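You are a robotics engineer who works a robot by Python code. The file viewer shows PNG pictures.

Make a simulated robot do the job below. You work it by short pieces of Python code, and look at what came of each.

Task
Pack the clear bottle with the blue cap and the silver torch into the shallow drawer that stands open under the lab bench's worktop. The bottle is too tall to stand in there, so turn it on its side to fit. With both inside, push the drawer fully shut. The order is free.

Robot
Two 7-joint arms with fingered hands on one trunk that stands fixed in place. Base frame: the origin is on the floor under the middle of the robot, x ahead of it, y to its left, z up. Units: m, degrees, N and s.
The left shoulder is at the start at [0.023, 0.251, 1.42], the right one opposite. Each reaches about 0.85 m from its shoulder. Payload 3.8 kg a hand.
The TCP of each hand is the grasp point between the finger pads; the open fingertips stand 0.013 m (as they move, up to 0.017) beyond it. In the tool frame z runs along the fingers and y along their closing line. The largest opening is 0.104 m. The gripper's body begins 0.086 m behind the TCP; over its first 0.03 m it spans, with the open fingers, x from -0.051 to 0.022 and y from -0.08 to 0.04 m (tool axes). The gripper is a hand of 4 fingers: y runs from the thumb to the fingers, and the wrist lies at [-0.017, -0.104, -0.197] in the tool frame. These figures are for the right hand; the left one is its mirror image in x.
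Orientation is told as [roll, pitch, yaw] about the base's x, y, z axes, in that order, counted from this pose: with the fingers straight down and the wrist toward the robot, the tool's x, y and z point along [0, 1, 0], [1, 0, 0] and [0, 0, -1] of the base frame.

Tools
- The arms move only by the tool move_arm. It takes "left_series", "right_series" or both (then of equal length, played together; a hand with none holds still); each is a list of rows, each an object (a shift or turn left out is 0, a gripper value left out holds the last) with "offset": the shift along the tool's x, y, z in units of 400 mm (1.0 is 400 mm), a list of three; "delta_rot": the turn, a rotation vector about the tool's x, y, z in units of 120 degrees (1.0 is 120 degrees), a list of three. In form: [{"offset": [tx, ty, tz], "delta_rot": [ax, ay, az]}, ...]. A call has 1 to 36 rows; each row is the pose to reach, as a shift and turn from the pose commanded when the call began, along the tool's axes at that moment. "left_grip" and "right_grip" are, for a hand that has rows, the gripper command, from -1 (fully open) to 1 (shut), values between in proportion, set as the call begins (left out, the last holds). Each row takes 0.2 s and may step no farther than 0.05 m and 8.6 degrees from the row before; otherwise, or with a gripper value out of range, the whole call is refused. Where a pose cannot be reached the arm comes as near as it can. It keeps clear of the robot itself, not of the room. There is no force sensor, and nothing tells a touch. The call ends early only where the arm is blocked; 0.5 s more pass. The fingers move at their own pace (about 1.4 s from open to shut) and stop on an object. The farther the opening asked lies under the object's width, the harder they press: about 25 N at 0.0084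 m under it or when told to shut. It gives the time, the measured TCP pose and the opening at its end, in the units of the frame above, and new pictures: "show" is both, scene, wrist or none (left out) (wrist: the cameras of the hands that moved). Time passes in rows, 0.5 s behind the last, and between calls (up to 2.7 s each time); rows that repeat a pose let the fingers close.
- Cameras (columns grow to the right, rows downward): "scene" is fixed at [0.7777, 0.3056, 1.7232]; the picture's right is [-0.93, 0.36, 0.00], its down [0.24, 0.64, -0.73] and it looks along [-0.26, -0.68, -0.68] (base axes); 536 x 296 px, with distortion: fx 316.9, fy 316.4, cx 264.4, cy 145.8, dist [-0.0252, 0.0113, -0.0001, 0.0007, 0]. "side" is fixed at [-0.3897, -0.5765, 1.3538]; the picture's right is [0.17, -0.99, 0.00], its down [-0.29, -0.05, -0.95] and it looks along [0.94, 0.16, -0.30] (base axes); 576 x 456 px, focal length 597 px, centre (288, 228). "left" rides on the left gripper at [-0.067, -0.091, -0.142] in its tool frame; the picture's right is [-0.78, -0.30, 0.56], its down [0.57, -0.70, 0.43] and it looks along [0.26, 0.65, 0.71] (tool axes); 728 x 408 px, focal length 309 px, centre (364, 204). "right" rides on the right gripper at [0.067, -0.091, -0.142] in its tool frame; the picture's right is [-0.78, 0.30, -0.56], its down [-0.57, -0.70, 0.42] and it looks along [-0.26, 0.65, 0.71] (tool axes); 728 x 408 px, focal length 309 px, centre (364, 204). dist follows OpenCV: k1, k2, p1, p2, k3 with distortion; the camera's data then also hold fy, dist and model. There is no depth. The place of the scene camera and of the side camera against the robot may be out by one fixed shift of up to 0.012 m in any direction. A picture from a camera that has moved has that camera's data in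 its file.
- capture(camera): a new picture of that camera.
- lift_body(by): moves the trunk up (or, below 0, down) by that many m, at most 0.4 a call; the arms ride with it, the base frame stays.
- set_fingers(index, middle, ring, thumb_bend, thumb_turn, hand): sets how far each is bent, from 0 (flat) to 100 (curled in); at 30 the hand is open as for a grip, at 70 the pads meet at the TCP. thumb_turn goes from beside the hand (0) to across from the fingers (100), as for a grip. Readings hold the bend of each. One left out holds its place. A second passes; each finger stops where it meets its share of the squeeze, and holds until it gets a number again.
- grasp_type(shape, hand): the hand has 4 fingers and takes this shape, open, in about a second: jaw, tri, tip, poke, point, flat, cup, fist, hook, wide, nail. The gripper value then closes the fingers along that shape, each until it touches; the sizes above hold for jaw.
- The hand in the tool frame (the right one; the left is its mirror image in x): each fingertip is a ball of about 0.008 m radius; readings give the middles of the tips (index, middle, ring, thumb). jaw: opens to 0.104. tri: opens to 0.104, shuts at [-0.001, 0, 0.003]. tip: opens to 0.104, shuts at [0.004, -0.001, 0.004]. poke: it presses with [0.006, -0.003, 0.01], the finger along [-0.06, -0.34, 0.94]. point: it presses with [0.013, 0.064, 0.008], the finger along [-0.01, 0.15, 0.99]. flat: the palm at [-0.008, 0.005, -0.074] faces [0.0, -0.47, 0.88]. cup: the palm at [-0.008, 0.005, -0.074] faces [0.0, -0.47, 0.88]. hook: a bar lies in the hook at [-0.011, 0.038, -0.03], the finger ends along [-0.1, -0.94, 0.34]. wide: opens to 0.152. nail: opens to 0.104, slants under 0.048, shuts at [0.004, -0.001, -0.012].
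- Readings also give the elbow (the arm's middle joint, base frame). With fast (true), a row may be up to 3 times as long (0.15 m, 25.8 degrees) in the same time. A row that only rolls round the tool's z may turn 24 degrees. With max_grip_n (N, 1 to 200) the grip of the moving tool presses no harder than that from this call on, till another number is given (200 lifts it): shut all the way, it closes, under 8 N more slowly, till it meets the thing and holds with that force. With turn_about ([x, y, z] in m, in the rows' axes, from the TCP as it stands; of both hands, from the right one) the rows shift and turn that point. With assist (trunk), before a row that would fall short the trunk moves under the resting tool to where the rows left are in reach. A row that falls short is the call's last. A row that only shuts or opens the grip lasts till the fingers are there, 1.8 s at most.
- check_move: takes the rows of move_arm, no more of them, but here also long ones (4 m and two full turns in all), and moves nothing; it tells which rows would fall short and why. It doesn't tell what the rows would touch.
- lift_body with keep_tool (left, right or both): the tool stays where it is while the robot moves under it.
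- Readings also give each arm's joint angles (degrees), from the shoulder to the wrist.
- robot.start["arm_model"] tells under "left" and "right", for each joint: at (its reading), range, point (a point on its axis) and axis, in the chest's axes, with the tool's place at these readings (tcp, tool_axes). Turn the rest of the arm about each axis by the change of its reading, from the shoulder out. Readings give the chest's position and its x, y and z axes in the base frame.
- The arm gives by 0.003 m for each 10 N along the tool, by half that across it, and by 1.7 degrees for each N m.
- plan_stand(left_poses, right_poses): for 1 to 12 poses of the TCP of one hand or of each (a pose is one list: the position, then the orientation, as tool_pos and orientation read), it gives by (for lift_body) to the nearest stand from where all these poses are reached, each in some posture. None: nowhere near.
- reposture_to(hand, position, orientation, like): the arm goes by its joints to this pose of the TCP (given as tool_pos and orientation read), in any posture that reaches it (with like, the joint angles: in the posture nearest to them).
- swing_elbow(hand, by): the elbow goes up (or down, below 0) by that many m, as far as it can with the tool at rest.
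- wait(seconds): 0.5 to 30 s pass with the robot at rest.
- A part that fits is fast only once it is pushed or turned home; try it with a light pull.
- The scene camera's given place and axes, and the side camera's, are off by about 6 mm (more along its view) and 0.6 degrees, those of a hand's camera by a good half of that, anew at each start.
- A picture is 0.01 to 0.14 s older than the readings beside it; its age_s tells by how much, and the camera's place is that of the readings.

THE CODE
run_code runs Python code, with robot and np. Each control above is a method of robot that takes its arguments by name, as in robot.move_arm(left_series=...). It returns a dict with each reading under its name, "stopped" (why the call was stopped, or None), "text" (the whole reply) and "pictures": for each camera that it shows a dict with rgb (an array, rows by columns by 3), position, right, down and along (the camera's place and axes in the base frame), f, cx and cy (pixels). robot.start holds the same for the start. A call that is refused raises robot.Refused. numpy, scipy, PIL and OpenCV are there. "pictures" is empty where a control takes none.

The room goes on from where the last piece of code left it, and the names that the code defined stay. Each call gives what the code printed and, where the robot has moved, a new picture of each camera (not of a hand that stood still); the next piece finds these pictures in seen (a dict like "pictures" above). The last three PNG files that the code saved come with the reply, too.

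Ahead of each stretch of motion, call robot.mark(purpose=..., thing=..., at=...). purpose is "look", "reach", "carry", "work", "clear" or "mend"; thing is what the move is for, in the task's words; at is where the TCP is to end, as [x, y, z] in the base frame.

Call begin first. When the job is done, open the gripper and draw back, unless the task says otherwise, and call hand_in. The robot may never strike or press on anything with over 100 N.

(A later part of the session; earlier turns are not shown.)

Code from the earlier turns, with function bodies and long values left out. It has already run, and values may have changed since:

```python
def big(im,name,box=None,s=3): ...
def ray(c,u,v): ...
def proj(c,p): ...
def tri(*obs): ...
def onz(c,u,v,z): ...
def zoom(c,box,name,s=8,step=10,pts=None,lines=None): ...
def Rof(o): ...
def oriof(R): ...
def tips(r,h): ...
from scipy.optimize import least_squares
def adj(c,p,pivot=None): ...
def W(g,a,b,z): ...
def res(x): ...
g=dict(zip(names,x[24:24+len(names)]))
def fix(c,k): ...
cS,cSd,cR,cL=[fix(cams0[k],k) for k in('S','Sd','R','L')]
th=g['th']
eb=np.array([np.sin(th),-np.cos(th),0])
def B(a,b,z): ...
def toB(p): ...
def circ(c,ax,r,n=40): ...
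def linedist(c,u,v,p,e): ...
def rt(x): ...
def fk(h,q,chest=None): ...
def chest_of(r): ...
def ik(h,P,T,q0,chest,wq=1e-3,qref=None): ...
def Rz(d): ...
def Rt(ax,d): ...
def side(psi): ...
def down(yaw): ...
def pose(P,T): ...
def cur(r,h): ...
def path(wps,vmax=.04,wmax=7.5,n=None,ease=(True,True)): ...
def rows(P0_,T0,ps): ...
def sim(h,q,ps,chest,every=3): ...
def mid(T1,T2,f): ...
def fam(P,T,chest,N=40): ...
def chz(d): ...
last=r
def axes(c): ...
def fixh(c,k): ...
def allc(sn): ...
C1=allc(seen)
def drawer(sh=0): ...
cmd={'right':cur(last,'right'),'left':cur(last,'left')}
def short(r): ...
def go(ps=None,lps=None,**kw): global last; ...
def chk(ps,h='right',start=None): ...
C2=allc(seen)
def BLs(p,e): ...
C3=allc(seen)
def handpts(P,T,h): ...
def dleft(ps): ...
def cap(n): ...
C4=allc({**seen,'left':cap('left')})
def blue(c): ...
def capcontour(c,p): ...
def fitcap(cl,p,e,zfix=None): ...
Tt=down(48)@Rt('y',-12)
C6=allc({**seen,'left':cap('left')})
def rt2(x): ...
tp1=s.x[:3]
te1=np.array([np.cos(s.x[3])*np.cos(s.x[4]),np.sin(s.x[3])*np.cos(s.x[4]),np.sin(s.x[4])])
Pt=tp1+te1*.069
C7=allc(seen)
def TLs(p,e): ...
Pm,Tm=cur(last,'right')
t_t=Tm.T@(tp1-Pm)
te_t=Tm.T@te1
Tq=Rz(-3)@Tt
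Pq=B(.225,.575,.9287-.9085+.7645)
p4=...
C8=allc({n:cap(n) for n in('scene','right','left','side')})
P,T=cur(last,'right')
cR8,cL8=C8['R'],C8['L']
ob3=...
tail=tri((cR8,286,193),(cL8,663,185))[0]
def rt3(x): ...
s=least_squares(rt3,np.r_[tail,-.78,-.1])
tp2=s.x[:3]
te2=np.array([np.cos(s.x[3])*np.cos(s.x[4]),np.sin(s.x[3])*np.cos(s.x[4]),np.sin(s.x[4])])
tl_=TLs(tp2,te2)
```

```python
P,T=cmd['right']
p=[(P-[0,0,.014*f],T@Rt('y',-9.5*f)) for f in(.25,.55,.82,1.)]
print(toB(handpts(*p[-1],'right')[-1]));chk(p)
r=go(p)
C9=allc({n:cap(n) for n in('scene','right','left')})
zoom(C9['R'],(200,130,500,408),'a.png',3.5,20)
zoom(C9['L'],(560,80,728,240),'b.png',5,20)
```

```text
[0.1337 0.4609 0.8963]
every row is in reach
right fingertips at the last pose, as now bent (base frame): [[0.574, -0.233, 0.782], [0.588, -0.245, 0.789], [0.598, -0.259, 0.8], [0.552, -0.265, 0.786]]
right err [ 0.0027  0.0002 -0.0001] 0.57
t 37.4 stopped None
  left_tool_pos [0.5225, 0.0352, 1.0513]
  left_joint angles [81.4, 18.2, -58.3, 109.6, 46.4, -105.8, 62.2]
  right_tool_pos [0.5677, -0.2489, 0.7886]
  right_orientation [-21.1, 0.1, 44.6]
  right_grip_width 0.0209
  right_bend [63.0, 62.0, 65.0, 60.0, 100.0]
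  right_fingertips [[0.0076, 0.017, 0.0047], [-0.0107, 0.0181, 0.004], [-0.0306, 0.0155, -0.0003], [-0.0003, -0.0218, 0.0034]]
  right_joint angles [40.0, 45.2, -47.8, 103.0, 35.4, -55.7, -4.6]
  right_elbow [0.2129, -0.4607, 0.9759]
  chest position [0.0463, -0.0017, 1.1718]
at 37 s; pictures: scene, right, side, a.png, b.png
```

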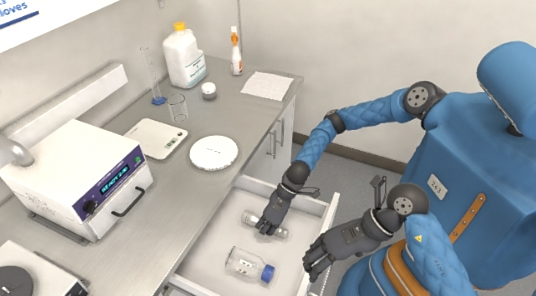

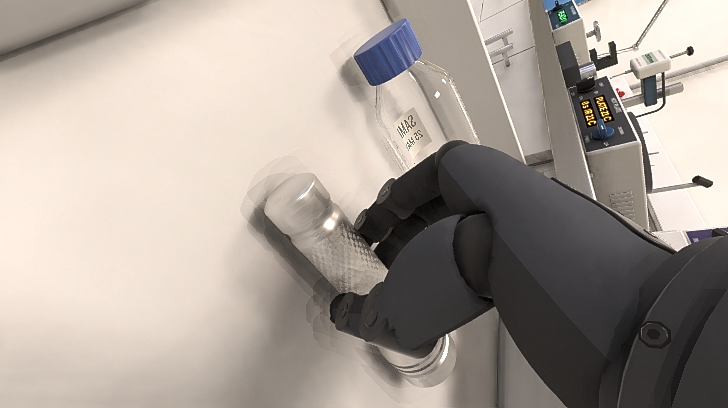

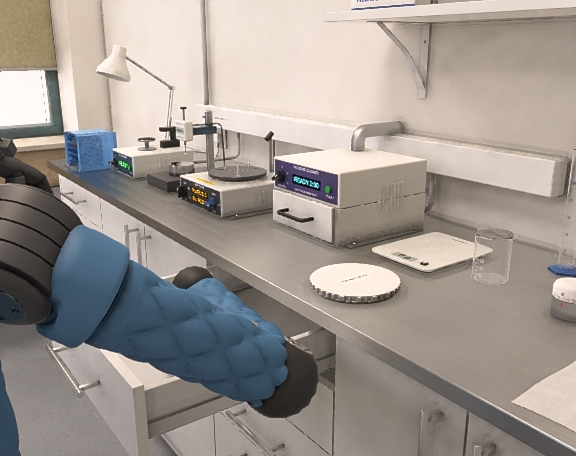

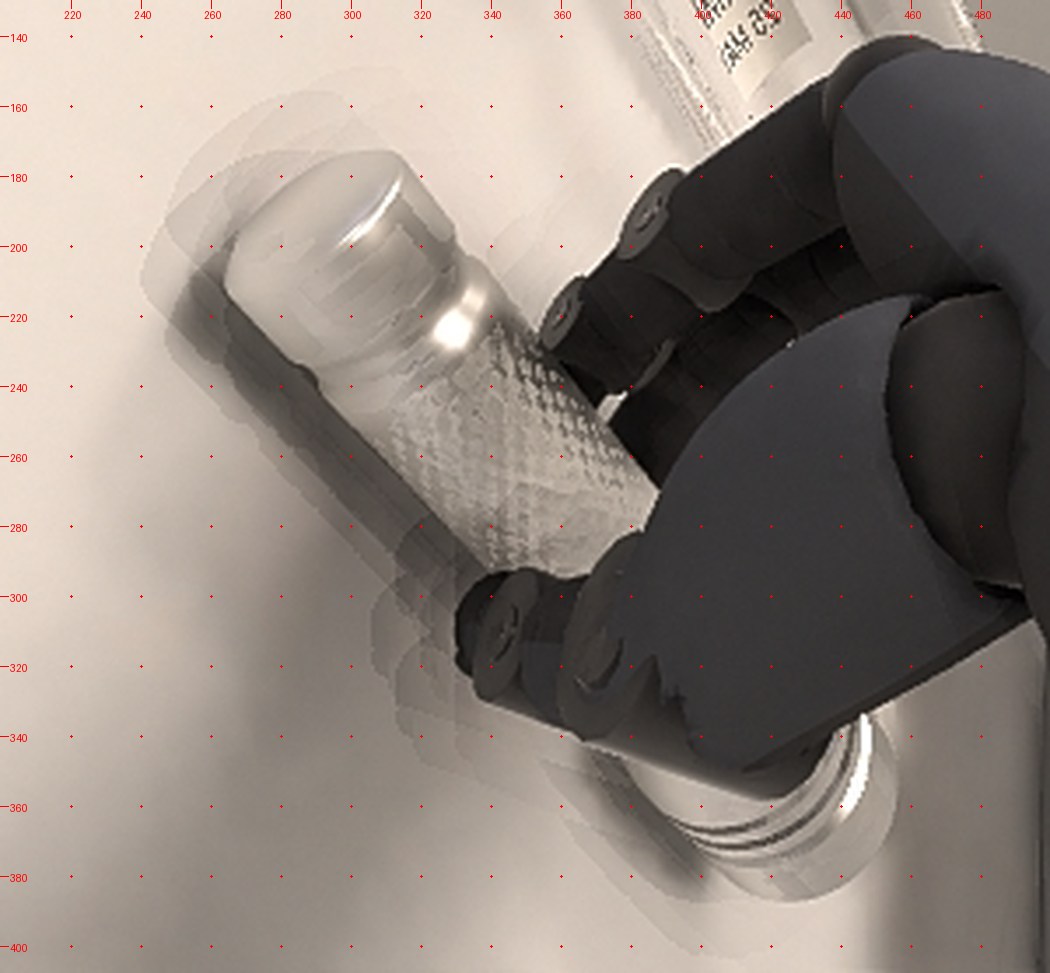

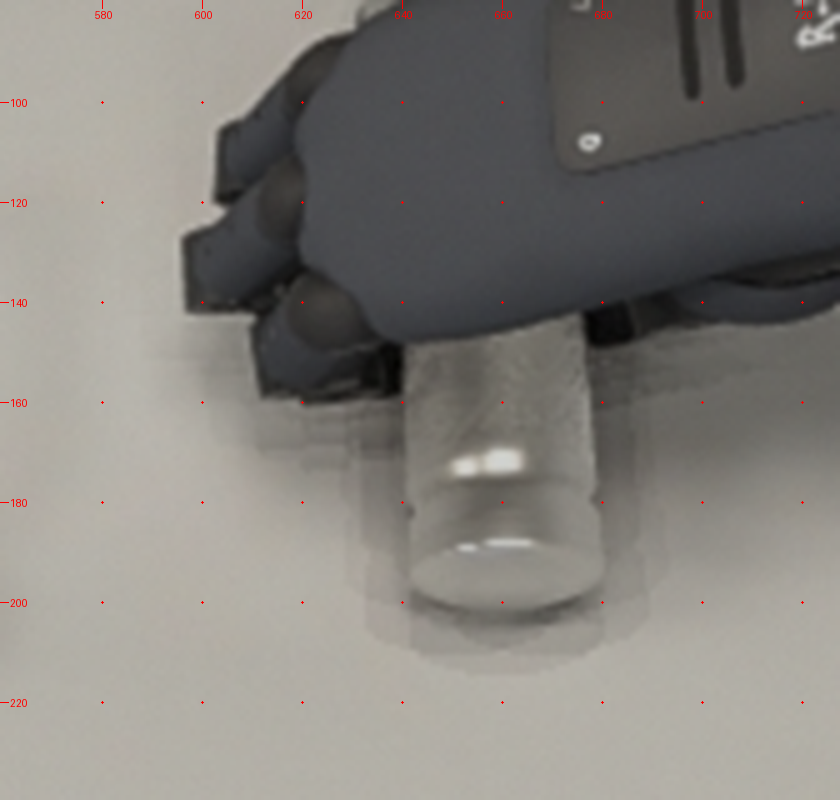

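```python
print('tail',tri((C9['R'],286,193),(C9['L'],661,195)))
zoom(cSd,(200,320,576,456),'a.png',4,10,lines=[[B(g['aR'],b_,z_) for z_ in(.6,.87)] for b_ in(.745,)]+[[B(-.4,.745,.87),B(.06,.745,.87)]])
zoom(cR,(220,180,460,408),'b.png',5,10)
# door edge beside the drawer (vertical line) seen in side and right cameras
def vline(obs):
    A=[];b=[]
    for c,u,v in obs:
        o,d=ray(c,u,v);n=np.array([-d[1],d[0]]);n/=np.linalg.norm(n);A.append(n);b.append(n@o[:2])
    p=np.linalg.lstsq(np.array(A),np.array(b),rcond=None)[0];return toB(np.r_[p,0])
print('door edge',vline([(cSd,335.2,345),(cSd,333.3,410),(cR,342,227),(cR,288,266),(cR,260,287)]))
print('left door edge',vline([(cSd,206,262),(cR,290,12),(cL,466,165),(C1['L'],418,88)]))
```

```text
tail (array([ 0.5263, -0.2009,  0.7829]), [0.0014, 0.0014])
door edge [0.0631 0.7709 0.    ]
left door edge [0.5454 0.752  0.    ]
at 37 s; pictures: a.png, b.png
```

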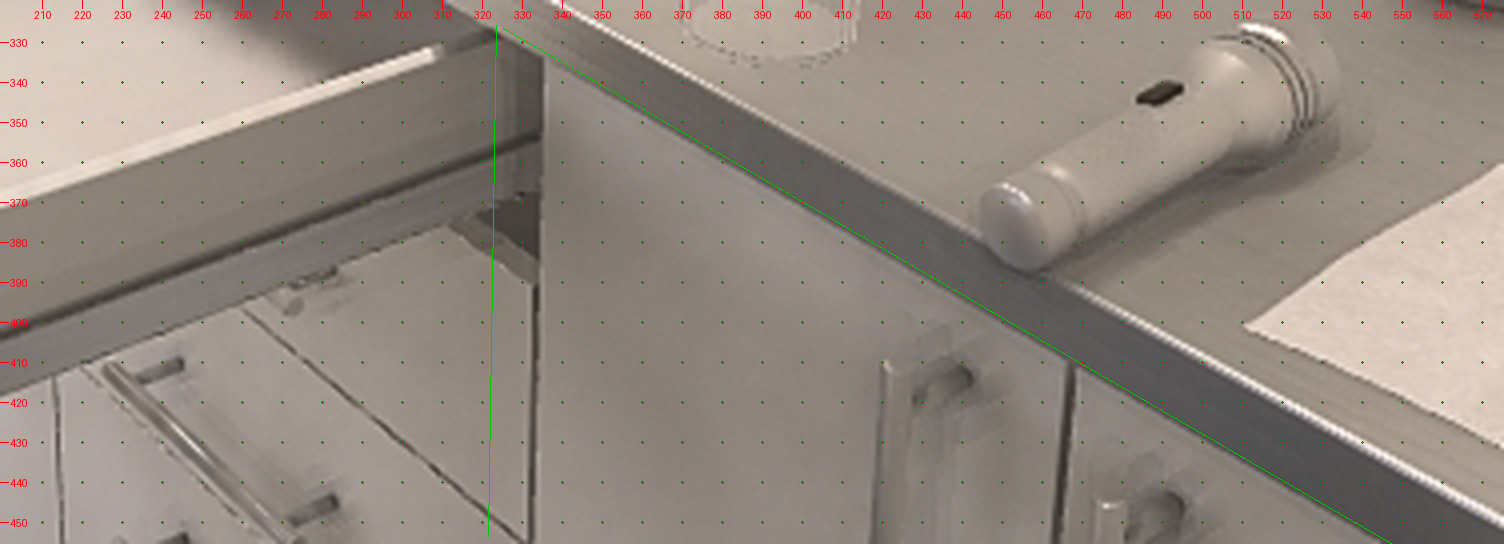

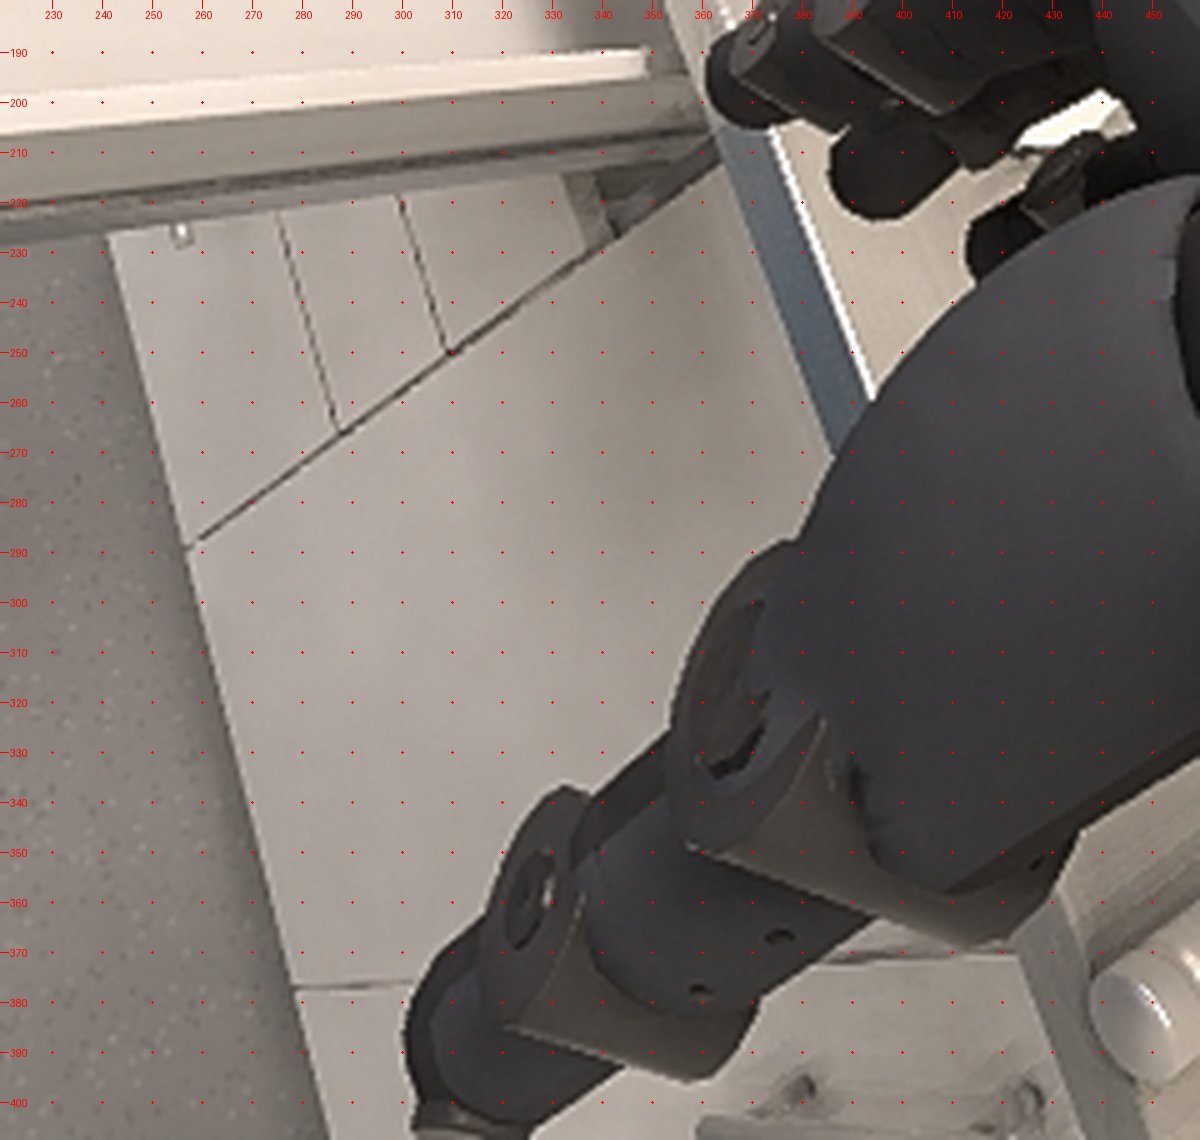

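```python
P,T=cmd['right']
robot.mark(purpose='clear',thing='silver torch',at=[float(v) for v in B(.24,.55,.9)])
r=go([(P-[0,0,.0025],T)]*3,right_grip=-.25)
def lean(t): return down(np.degrees(th))@Rt('y',-t)
ct=np.array([-.0415,.028,-.02])   # contact on the ring finger's side, tool frame
def pushpose(bbar,t,a=.31):
    T=lean(t);n=-T[:,0];c=B(a,bbar,g['zh'])-n*.006
    return c-T@ct,T
P,T=cmd['right']
Pst,Tst=pushpose(g['bh']-.02,15)
print(toB(Pst))
p5=path([(P,T),(P+[0,0,.05],T),(B(.25,.51,.905),lean(18)),(B(.275,.38,.925),lean(12)),(B(.282,.295,.875),lean(12)),(Pst,Tst)],vmax=.04)
Pl,Tl=cur(last,'left');cmd['left']=(Pl,Tl)
Tl2=down(-15)@Rt('x',-15)
pl=path([(Pl,Tl),(np.array([.53,.21,1.05]),Tl2)],vmax=.025)
print(len(p5),len(pl),Tl2[:,2]);pl=pl+[pl[-1]]*(len(p5)-len(pl))
chN=chest_of(last)
q=sim('right',last['right_joint angles'],p5,chN,2);sim('left',last['left_joint angles'],pl[:10],chN,3)
for (P_,T_),(Pl_,Tl_) in zip(p5,pl):
    hp=handpts(P_,T_,'right');lp=handpts(Pl_,Tl_,'left');print(toB(P_),'cam',toB(hp[-1]),hp[-1].round(2),'dl',np.linalg.norm(hp[:,None]-lp[None],axis=2).min().round(3))
p6=[pushpose(b_,t_) for b_,t_ in zip(np.linspace(g['bh']-.02,g['bh']+.383,14),np.linspace(15,32,14))]
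q=sim('right',q,p6,chN,3)
print(robot.check_move(right_series=rows(*cmd['right'],p5+p6),left_series=rows(*cmd['left'],pl+[pl[-1]]*14))['text'])
```

```text
right err [ 0.002  -0.0001 -0.0008] 0.65
t 38.5 stopped None
  left_tool_pos [0.5225, 0.0352, 1.0513]
  left_joint angles [81.4, 18.2, -58.3, 109.6, 46.4, -105.8, 62.2]
  right_tool_pos [0.567, -0.2492, 0.7854]
  right_orientation [-21.0, 0.1, 44.6]
  right_grip_width 0.0414
  right_bend [52.0, 52.0, 54.0, 54.0, 100.0]
  right_fingertips [[0.0102, 0.0306, 0.004], [-0.0103, 0.0309, 0.0039], [-0.0327, 0.0293, 0.0003], [-0.0003, -0.0329, 0.0031]]
  right_joint angles [39.8, 45.1, -47.9, 102.7, 35.2, -55.3, -4.6]
  right_elbow [0.2118, -0.4625, 0.9782]
  chest position [0.0462, -0.0017, 1.1718]
[0.282  0.2881 0.7719]
15 10 [ 0.25       -0.0669873  -0.96592583]
0 [ 0.565 -0.249  0.802] [ 41.  46. -48. 104.  36. -57.  -5.] el [ 0.21 -0.47  0.98] d 0.429 err 0.0 0.0
2 [ 0.559 -0.235  0.868] [ 46.  47. -46. 111.  41. -67.  -3.] el [ 0.23 -0.47  1.  ] d 0.401 err 0.0 0.0
4 [ 0.531 -0.175  0.909] [ 51.  41. -47. 118.  41. -79.   6.] el [ 0.26 -0.44  1.  ] d 0.372 err 0.0 0.0
6 [ 0.488 -0.109  0.923] [ 52.  33. -49. 123.  39. -88.  15.] el [ 0.28 -0.41  0.99] d 0.347 err 0.0 0.0
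8 [ 0.44  -0.047  0.916] [ 52.  24. -56. 128.  31. -95.  24.] el [ 0.29 -0.36  0.97] d 0.327 err 0.0 0.0
10 [ 0.406 -0.009  0.861] [ 46.  20. -65. 126.  19. -93.  28.] el [ 0.27 -0.34  0.94] d 0.333 err 0.0 0.0
12 [ 0.403 -0.006  0.794] [ 41.  21. -71. 120.  10. -84.  29.] el [ 0.25 -0.34  0.92] d 0.361 err 0.0 0.0
14 [ 0.403 -0.005  0.772] [ 39.  21. -73. 118.   7. -81.  30.] el [ 0.24 -0.34  0.92] d 0.372 err 0.0 0.0
0 [0.523 0.045 1.051] [  81.   20.  -58.  110.   46. -105.   61.] el [0.37 0.34 1.1 ] d 0.403 err 0.0 0.0
3 [0.526 0.11  1.051] [ 77.  33. -54. 120.  46. -98.  56.] el [0.34 0.4  1.09] d 0.362 err 0.0 0.0
6 [0.529 0.18  1.05 ] [ 70.  48. -49. 126.  48. -86.  49.] el [0.28 0.47 1.08] d 0.334 err 0.0 0.0
9 [0.53 0.21 1.05] [ 67.  54. -46. 128.  49. -79.  46.] el [0.25 0.5  1.09] d 0.328 err 0.0 0.0
[0.225  0.575  0.8021] cam [0.1337 0.4609 0.9097] [ 0.42 -0.23  0.91] dl 0.297
[0.225 0.575 0.832] cam [0.1337 0.4609 0.9396] [ 0.42 -0.23  0.94] dl 0.297
[0.2308 0.5612 0.8677] cam [0.1395 0.4484 0.9768] [ 0.42 -0.22  0.98] dl 0.293
[0.2419 0.5329 0.8932] cam [0.1509 0.4229 1.0053] [ 0.41 -0.19  1.01] dl 0.284
[0.2534 0.4982 0.9086] cam [0.1625 0.3919 1.0241] [ 0.39 -0.16  1.02] dl 0.275
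[0.2621 0.4603 0.9171] cam [0.1711 0.3586 1.0368] [ 0.37 -0.13  1.04] dl 0.27
[0.269  0.4215 0.9226] cam [0.178  0.3241 1.0458] [ 0.35 -0.1   1.05] dl 0.268
[0.2747 0.3821 0.925 ] cam [0.1837 0.2871 1.05  ] [ 0.33 -0.07  1.05] dl 0.257
[0.2787 0.3438 0.9162] cam [0.1877 0.2487 1.0412] [ 0.31 -0.04  1.04] dl 0.244
[0.2812 0.3098 0.8958] cam [0.1902 0.2148 1.0208] [ 0.29 -0.02  1.02] dl 0.231
[0.282  0.2929 0.8613] cam [0.191  0.1975 0.9861] [ 0.27 -0.01  0.99] dl 0.23
[0.282  0.2893 0.8217] cam [0.191  0.1916 0.9446] [ 0.27 -0.    0.94] dl 0.244
[0.282  0.2883 0.7938] cam [0.191  0.1885 0.915 ] [0.27 0.   0.92] dl 0.258
[0.282  0.2881 0.7779] cam [0.191  0.1871 0.8981] [0.27 0.   0.9 ] dl 0.267
[0.282  0.2881 0.7719] cam [0.191  0.1866 0.8917] [0.27 0.   0.89] dl 0.271
0 [ 0.403 -0.005  0.772] [ 39.  21. -73. 118.   7. -81.  30.] el [ 0.24 -0.34  0.92] d 0.372 err 0.0 0.0
3 [ 0.47  -0.073  0.769] [ 43.  30. -69. 113.  13. -71.  24.] el [ 0.25 -0.39  0.94] d 0.391 err 0.0 0.0
6 [ 0.538 -0.141  0.767] [ 47.  36. -67. 105.  19. -61.  16.] el [ 0.25 -0.42  0.97] d 0.426 err 0.0 0.0
9 [ 0.605 -0.208  0.764] [ 52.  39. -66.  92.  26. -50.   7.] el [ 0.26 -0.43  0.99] d 0.473 err 0.0 0.0
12 [ 0.672 -0.276  0.762] [ 58.  38. -68.  74.  35. -38.  -6.] el [ 0.28 -0.43  1.01] d 0.53 err 0.0 0.0
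13 [ 0.695 -0.299  0.761] [ 60.  37. -69.  67.  40. -34. -13.] el [ 0.29 -0.42  1.02] d 0.55 err 0.0 0.0
every row is in reach
left fingertips at the last pose, as now bent (base frame): [[0.583, 0.185, 1.063], [0.59, 0.207, 1.062], [0.595, 0.23, 1.066], [0.475, 0.226, 1.034]]
right fingertips at the last pose, as now bent (base frame): [[0.72, -0.268, 0.753], [0.732, -0.28, 0.764], [0.743, -0.293, 0.778], [0.669, -0.329, 0.759]]
at 39 s; pictures: scene, right, side
```

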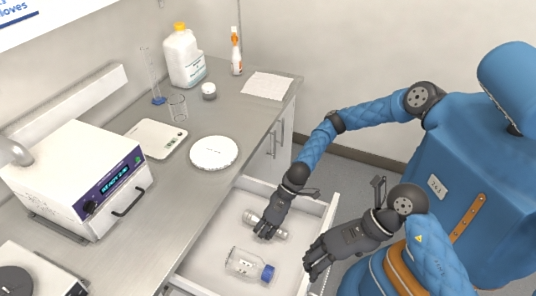

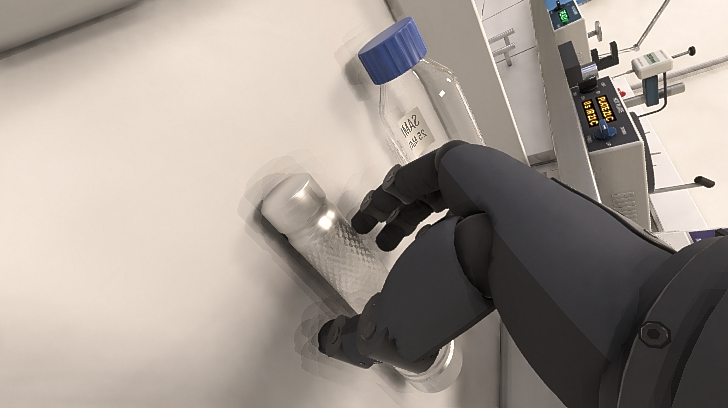

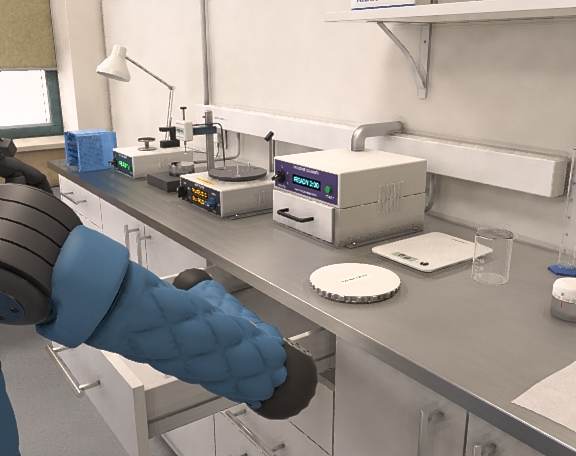

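```python
robot.mark(purpose='reach',thing='drawer handle',at=[float(v) for v in Pst])
r=go(p5,pl)
C10=allc({n:cap(n) for n in('scene','right','left','side')})
zoom(C10['S'],(200,160,400,296),'a.png',6,0,lines=drawer())
zoom(C10['L'],(300,0,728,408),'b.png',2.8,0,lines=drawer(),pts=tips(last,'right'))
```

```text
right err [ 0.1633 -0.2438  0.0231] 6.01
left err [-7.300e-03 -1.738e-01  1.000e-04] 15.5
t 40.4 stopped stopped in row 2 (left hand): the arm was blocked; the commanded pose is now the measured one
  left_tool_pos [0.5227, 0.0362, 1.0501]
  left_joint angles [77.7, 16.3, -53.6, 110.4, 42.8, -108.7, 58.4]
  right_tool_pos [0.5664, -0.2492, 0.795]
  right_orientation [-21.0, 0.1, 44.6]
  right_grip_width 0.066
  right_bend [45.0, 45.0, 45.0, 45.0, 99.0]
  right_fingertips [[0.0107, 0.0396, 0.0037], [-0.0115, 0.0393, 0.0033], [-0.0333, 0.0401, 0.0011], [-0.0004, -0.0421, 0.0022]]
  right_joint angles [40.5, 45.6, -47.4, 103.9, 36.0, -56.7, -4.5]
  right_elbow [0.2157, -0.467, 0.9801]
  chest position [0.0471, -0.0002, 1.1708]
at 40 s; pictures: scene, right, side, a.png, b.png
```

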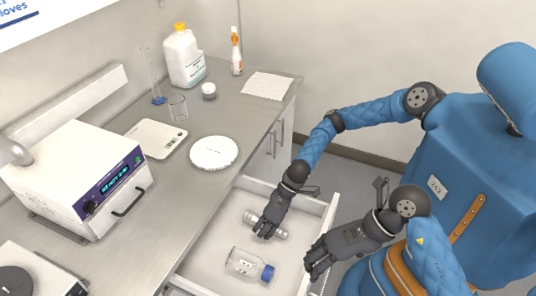

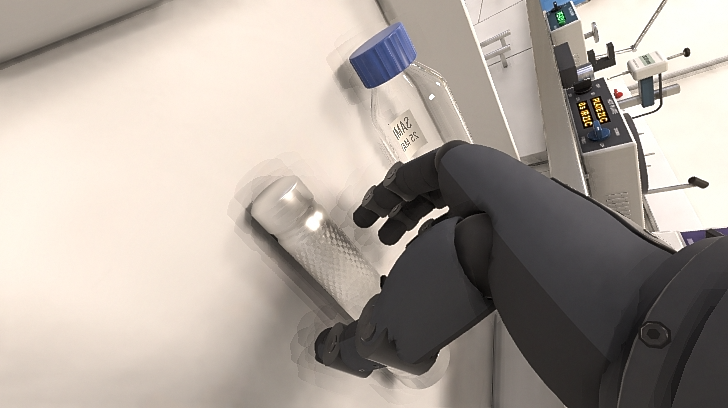

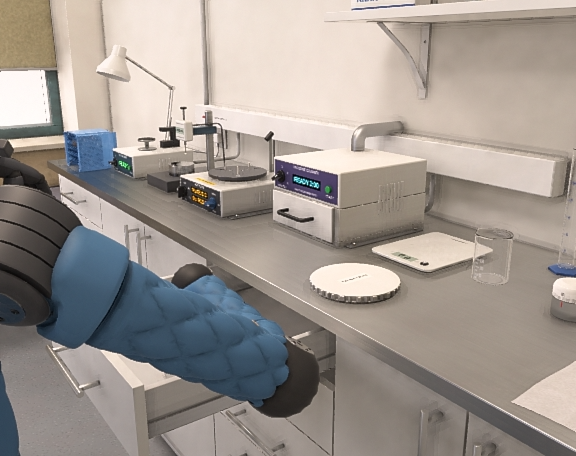

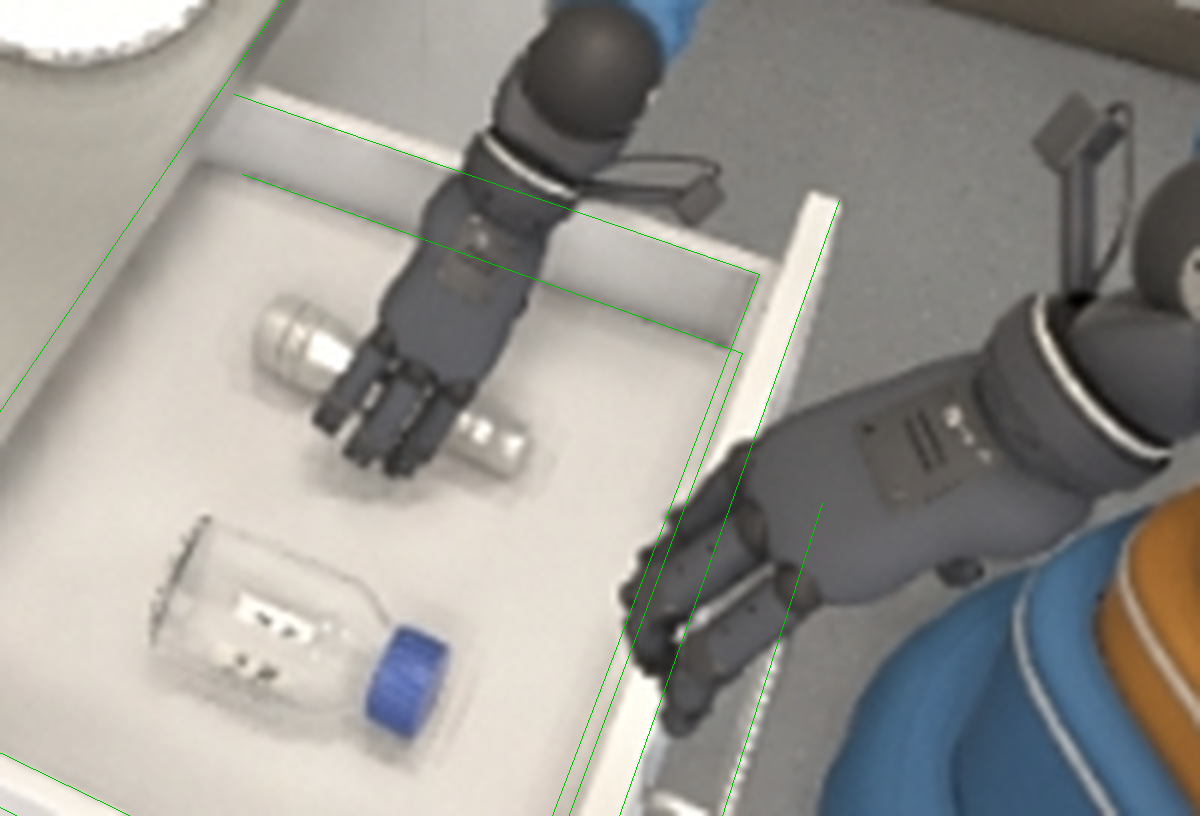

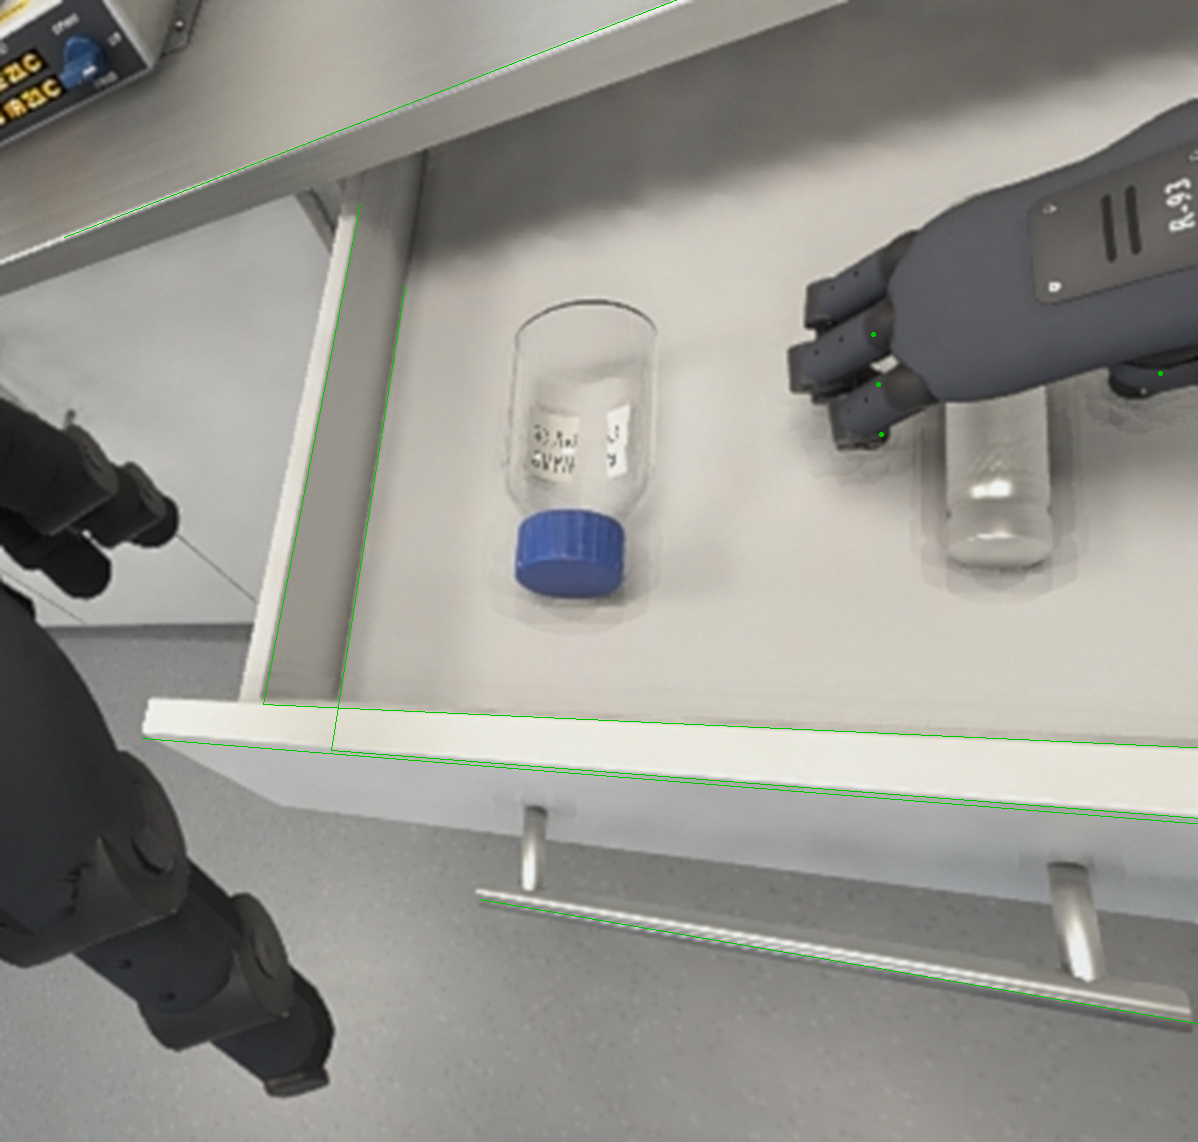

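```python
print(last['text'])
print('caster',onz(cL,243,399,0.03),'white top if z=.8',onz(cL,130,397,.8),onz(cL,235,396,.1),onz(cL,130,397,.1))
el=np.array(last['left_elbow'])
for n,C in dict(C1=C1,C2=C2,C3=C3,C4=C4,C6=C6,C7=C7,C8=C8,C10=C10).items():
    c=C['R'];print(n,((el-c['position'])@c['along']).round(2),proj(c,el).round(),proj(c,np.array([.35,.45,0.])).round())
zoom(C6['R'],(0,0,450,200),'a.png',3,0,pts=[np.array([x_,y_,0.]) for x_ in(.2,.4,.6) for y_ in(.3,.5,.7)])
zoom(C10['L'],(0,0,728,408),'b.png',1.8,0,pts=[np.array([x_,y_,0.]) for x_ in(.6,.8,1) for y_ in(.3,.5,.7)])
zoom(C10['S'],(336,96,536,296),'c.png',5,0)
```

```text
t: 40.4
left_tool_pos: [0.5227, 0.0362, 1.0501]
left_orientation: [-0.5, -0.6, -9.2]
left_grip_width: 0.1039
left_shape: jaw
left_bend: [30.0, 30.0, 30.0, 30.0, 98.0]
left_fingertips: [[-0.0123, 0.0595, 0.0026], [0.0101, 0.0604, 0.0041], [0.0348, 0.0597, 0.0003], [-0.0005, -0.0602, 0.0015]]
left_joint angles: [77.7, 16.3, -53.6, 110.4, 42.8, -108.7, 58.4]
left_elbow: [0.3676, 0.3172, 1.0829]
right_tool_pos: [0.5664, -0.2492, 0.795]
right_orientation: [-21.0, 0.1, 44.6]
right_grip_width: 0.066
right_shape: jaw
right_bend: [45.0, 45.0, 45.0, 45.0, 99.0]
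right_fingertips: [[0.0107, 0.0396, 0.0037], [-0.0115, 0.0393, 0.0033], [-0.0333, 0.0401, 0.0011], [-0.0004, -0.0421, 0.0022]]
right_joint angles: [40.5, 45.6, -47.4, 103.9, 36.0, -56.7, -4.5]
right_elbow: [0.2157, -0.467, 0.9801]
left joints allow a turn about the tool's z of: [160.0, -140.0]
right joints allow a turn about the tool's z of: [230.0, -180.0]
trunk travel left (down, up): [-0.321, 0.435]
chest position: [0.0471, -0.0002, 1.1708]
chest axes: [[0.9932, 0.0003, -0.1165], [-0.0002, 1.0, 0.0011], [0.1165, -0.001, 0.9932]]
stopped in row 2 (left hand): the arm was blocked; the commanded pose is now the measured one
caster [1.0312 1.618  0.03  ] white top if z=.8 [0.9412 1.2932 0.8   ] [1.0421 1.5995 0.1   ] [1.4807 2.8108 0.1   ]
C1 -0.39 [ 673. -330.] [-1261. -7886.]
C2 -0.47 [ 587. -198.] [ -362. -2753.]
C3 -0.4 [ 657. -254.] [ -342. -4187.]
C4 -0.14 [ 689. 1228.] [-127.   75.]
C6 0.32 [ 195. -753.] [ 72. -33.]
C7 0.28 [ 219. -909.] [ 74. -48.]
C8 -0.06 [ 796. 3421.] [-61.  24.]
C10 -0.09 [ 299. 2084.] [-153.  -85.]
at 40 s; pictures: a.png, b.png, c.png
```

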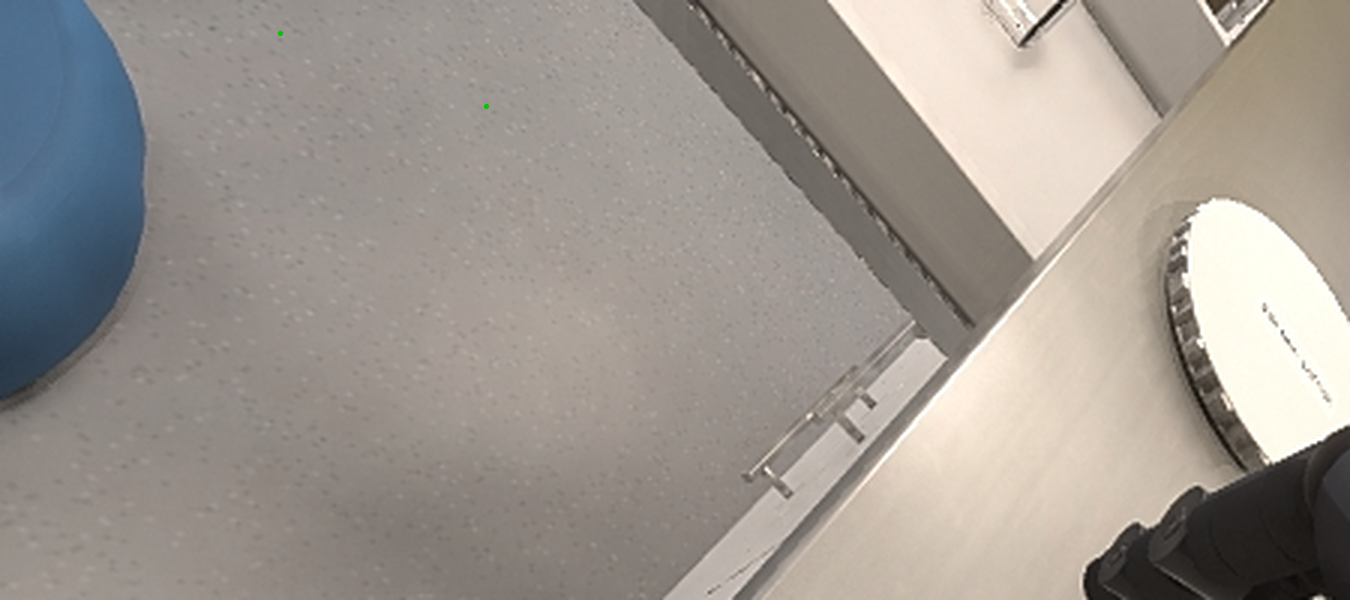

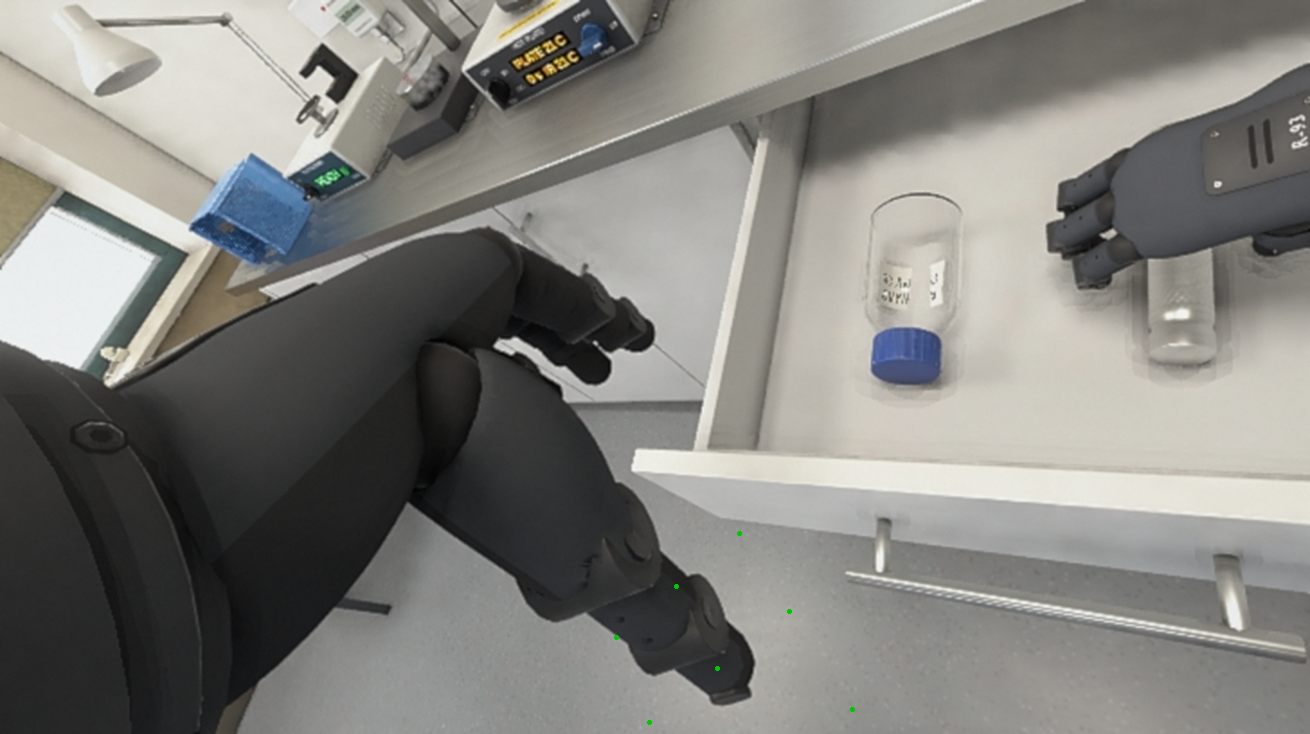

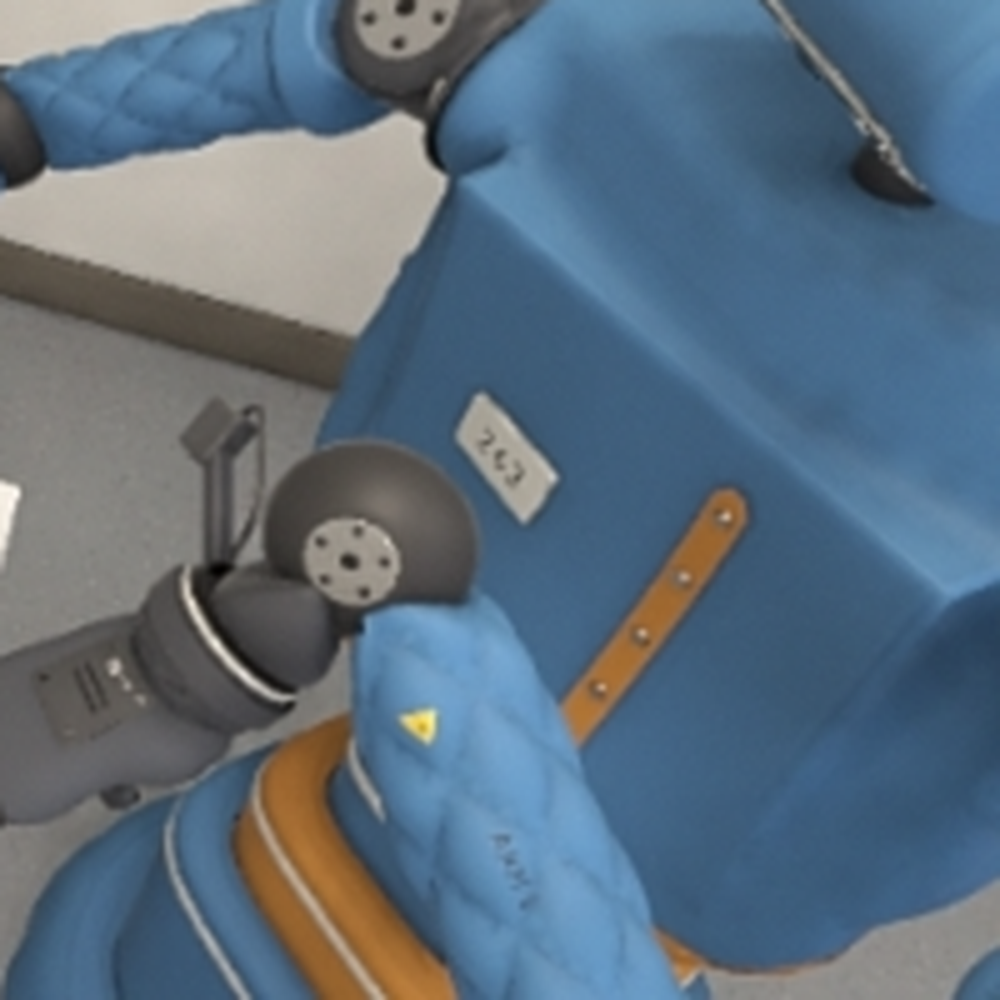

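```python
def f(x): return np.r_[proj(cS,[x[0],-x[1],x[2]])-[426.5,132],proj(cS,[x[0],x[1],x[2]])-[526,214]]
s=least_squares(f,[.18,.13,1.15]);print('chest front top corners',s.x,s.fun.round(1))
def ony(c,u,v,y): o,d=ray(c,u,v);return (o+d*(y-o[1])/d[1]).round(3)
print('chest lower right edge',ony(cS,399,184,-s.x[1]),ony(cS,410,158,-s.x[1]))
ct=np.array([-.0425,.05,-.02])
Pst,Tst=pushpose(g['bh']-.02,13,.315);print(toB(Pst))
P,T=cmd['right']
p5=path([(P,T),(P+[0,0,.042],T),(B(.24,.51,.90),lean(17)),(B(.255,.385,.915),lean(10)),(B(.263,.297,.87),lean(9)),(Pst,Tst)],vmax=.036)
Pl,Tl=cur(last,'left')
HPl=np.array([[0,-.06,.0],[0,-.065,-.05],[0,-.06,-.1],[.012,.06,0],[.012,.06,-.05],[0,0,-.1],[.067,-.091,-.142],[.075,-.11,-.16],[.03,-.09,-.15]])*[-1,1,1];rl=np.array([.012,.016,.025,.012,.015,.04,.03,.03,.02])
LPs=Pl+HPl@Tl.T
HPr=np.array([[0,.04,0],[-.033,.04,0],[-.01,.06,-.04],[-.015,.01,-.09],[-.017,-.07,-.15],[-.017,-.104,-.197],[.067,-.091,-.142]]);rr=np.array([.012,.012,.035,.045,.05,.05,.035])
q=np.array(last['right_joint angles']);chN=chest_of(last)
for P_,T_ in p5:
    q=ik('right',P_,T_,q,chN,wq=.02)[0];pts=fk('right',q,chN)[2]
    hp=P_+HPr@T_.T;d=(np.linalg.norm(hp[:,None]-LPs[None],axis=2)-rr[:,None]-rl[None]).min()
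    fa=np.linspace(pts[3],pts[5],20);edge=np.array([B(a_,g['bF'],g['zF']) for a_ in np.linspace(g['aR'],g['aL'],30)])
    print(toB(P_),'left gap',d.round(3),'wrist',hp[5].round(2),'cam',hp[6].round(2),'forearm-front',np.linalg.norm(fa[:,None]-edge[None],axis=2).min().round(3),q.round())
chk(p5)
```

```text
chest front top corners [0.14790361 0.14480213 1.1620406 ] [ 1.  -1.1 -0.8  0.9]
chest lower right edge [ 0.168 -0.145  0.949] [ 0.17  -0.145  1.066]
[0.265  0.286  0.7731]
[0.2259 0.5761 0.8089] left gap 0.231 wrist [ 0.45 -0.28  1.  ] cam [ 0.42 -0.23  0.92] forearm-front 0.174 [ 41.  46. -47. 104.  38. -58.  -5.]
[0.2259 0.5761 0.8351] left gap 0.218 wrist [ 0.45 -0.28  1.03] cam [ 0.42 -0.23  0.94] forearm-front 0.191 [ 44.  47. -46. 107.  40. -61.  -5.]
[0.2291 0.5623 0.866 ] left gap 0.196 wrist [ 0.45 -0.27  1.06] cam [ 0.42 -0.22  0.98] forearm-front 0.206 [ 46.  47. -45. 111.  42. -66.  -3.]
[0.2349 0.5361 0.888 ] left gap 0.17 wrist [ 0.44 -0.25  1.08] cam [ 0.4 -0.2  1. ] forearm-front 0.211 [ 48.  46. -45. 115.  43. -72.   1.]
[0.2409 0.5046 0.9013] left gap 0.146 wrist [ 0.42 -0.23  1.09] cam [ 0.39 -0.18  1.02] forearm-front 0.208 [ 49.  44. -45. 118.  43. -76.   5.]
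[0.2457 0.4708 0.9078] left gap 0.123 wrist [ 0.41 -0.21  1.1 ] cam [ 0.37 -0.15  1.03] forearm-front 0.201 [ 50.  41. -46. 122.  42. -80.   9.]
[0.2497 0.4364 0.9122] left gap 0.107 wrist [ 0.39 -0.19  1.11] cam [ 0.35 -0.13  1.04] forearm-front 0.192 [ 50.  38. -47. 125.  41. -84.  14.]
[0.2533 0.4019 0.9147] left gap 0.094 wrist [ 0.38 -0.17  1.11] cam [ 0.33 -0.11  1.04] forearm-front 0.181 [ 50.  35. -49. 128.  40. -88.  18.]
[0.2567 0.3673 0.9129] left gap 0.07 wrist [ 0.36 -0.14  1.11] cam [ 0.31 -0.08  1.04] forearm-front 0.166 [ 50.  31. -52. 130.  36. -91.  22.]
[0.2596 0.3346 0.9015] left gap 0.058 wrist [ 0.34 -0.12  1.1 ] cam [ 0.29 -0.06  1.03] forearm-front 0.146 [ 48.  27. -55. 131.  32. -94.  26.]
[0.262  0.3057 0.8825] left gap 0.06 wrist [ 0.32 -0.1   1.08] cam [ 0.27 -0.03  1.01] forearm-front 0.127 [ 46.  24. -59. 131.  26. -94.  28.]
[0.2638 0.2924 0.8512] left gap 0.081 wrist [ 0.31 -0.08  1.05] cam [ 0.27 -0.02  0.98] forearm-front 0.113 [ 43.  24. -63. 129.  21. -90.  29.]
[0.2647 0.2878 0.8166] left gap 0.109 wrist [ 0.3  -0.08  1.01] cam [ 0.26 -0.02  0.94] forearm-front 0.101 [ 40.  24. -67. 126.  15. -86.  29.]
[0.2649 0.2863 0.7923] left gap 0.13 wrist [ 0.3  -0.07  0.99] cam [ 0.26 -0.01  0.92] forearm-front 0.094 [ 38.  24. -69. 124.  11. -83.  29.]
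[0.265  0.286  0.7784] left gap 0.143 wrist [ 0.3  -0.07  0.97] cam [ 0.26 -0.01  0.9 ] forearm-front 0.09 [ 37.  24. -70. 122.   9. -81.  29.]
[0.265  0.286  0.7731] left gap 0.148 wrist [ 0.3  -0.07  0.97] cam [ 0.26 -0.01  0.9 ] forearm-front 0.089 [ 37.  24. -71. 121.   8. -80.  29.]
every row is in reach
right fingertips at the last pose, as now bent (base frame): [[0.412, 0.018, 0.766], [0.427, 0.003, 0.771], [0.441, -0.011, 0.779], [0.361, -0.047, 0.769]]
at 40 s; pictures: scene, side
```

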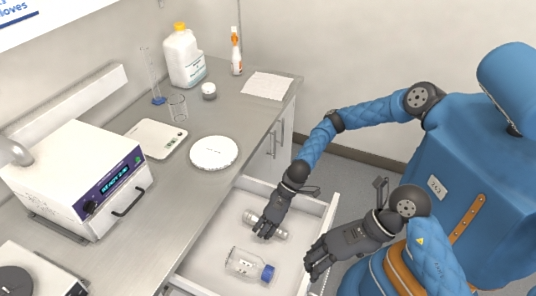

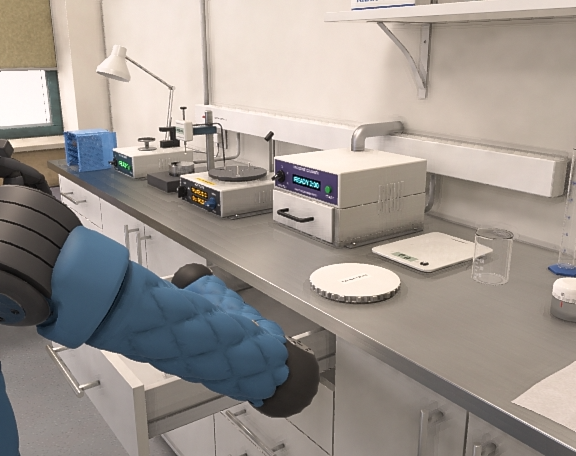

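```python
robot.mark(purpose='reach',thing='drawer handle',at=[float(v) for v in Pst])
r=go(p5)
C11=allc({n:cap(n) for n in('scene','right','left','side')})
zoom(C11['S'],(200,160,400,296),'a.png',6,0,lines=drawer())
zoom(C11['L'],(400,50,728,408),'b.png',3.2,0,lines=drawer(),pts=tips(last,'right'))
```

```text
right err [ 0.0006  0.0017 -0.001 ] 0.15
t 43.9 stopped None
  left_tool_pos [0.5222, 0.0372, 1.0502]
  left_joint angles [77.8, 16.3, -53.6, 110.3, 42.8, -108.8, 58.4]
  right_tool_pos [0.3902, -0.0143, 0.7721]
  right_orientation [-12.9, -0.1, 44.8]
  right_grip_width 0.066
  right_bend [45.0, 45.0, 45.0, 45.0, 99.0]
  right_fingertips [[0.0107, 0.0396, 0.0037], [-0.0115, 0.0393, 0.0033], [-0.0333, 0.0401, 0.0011], [-0.0004, -0.0421, 0.0022]]
  right_joint angles [36.6, 23.5, -70.7, 121.7, 7.4, -81.1, 29.0]
  right_elbow [0.2252, -0.3541, 0.9103]
  chest position [0.0457, -0.0001, 1.1703]
at 44 s; pictures: scene, right, side, a.png, b.png
```

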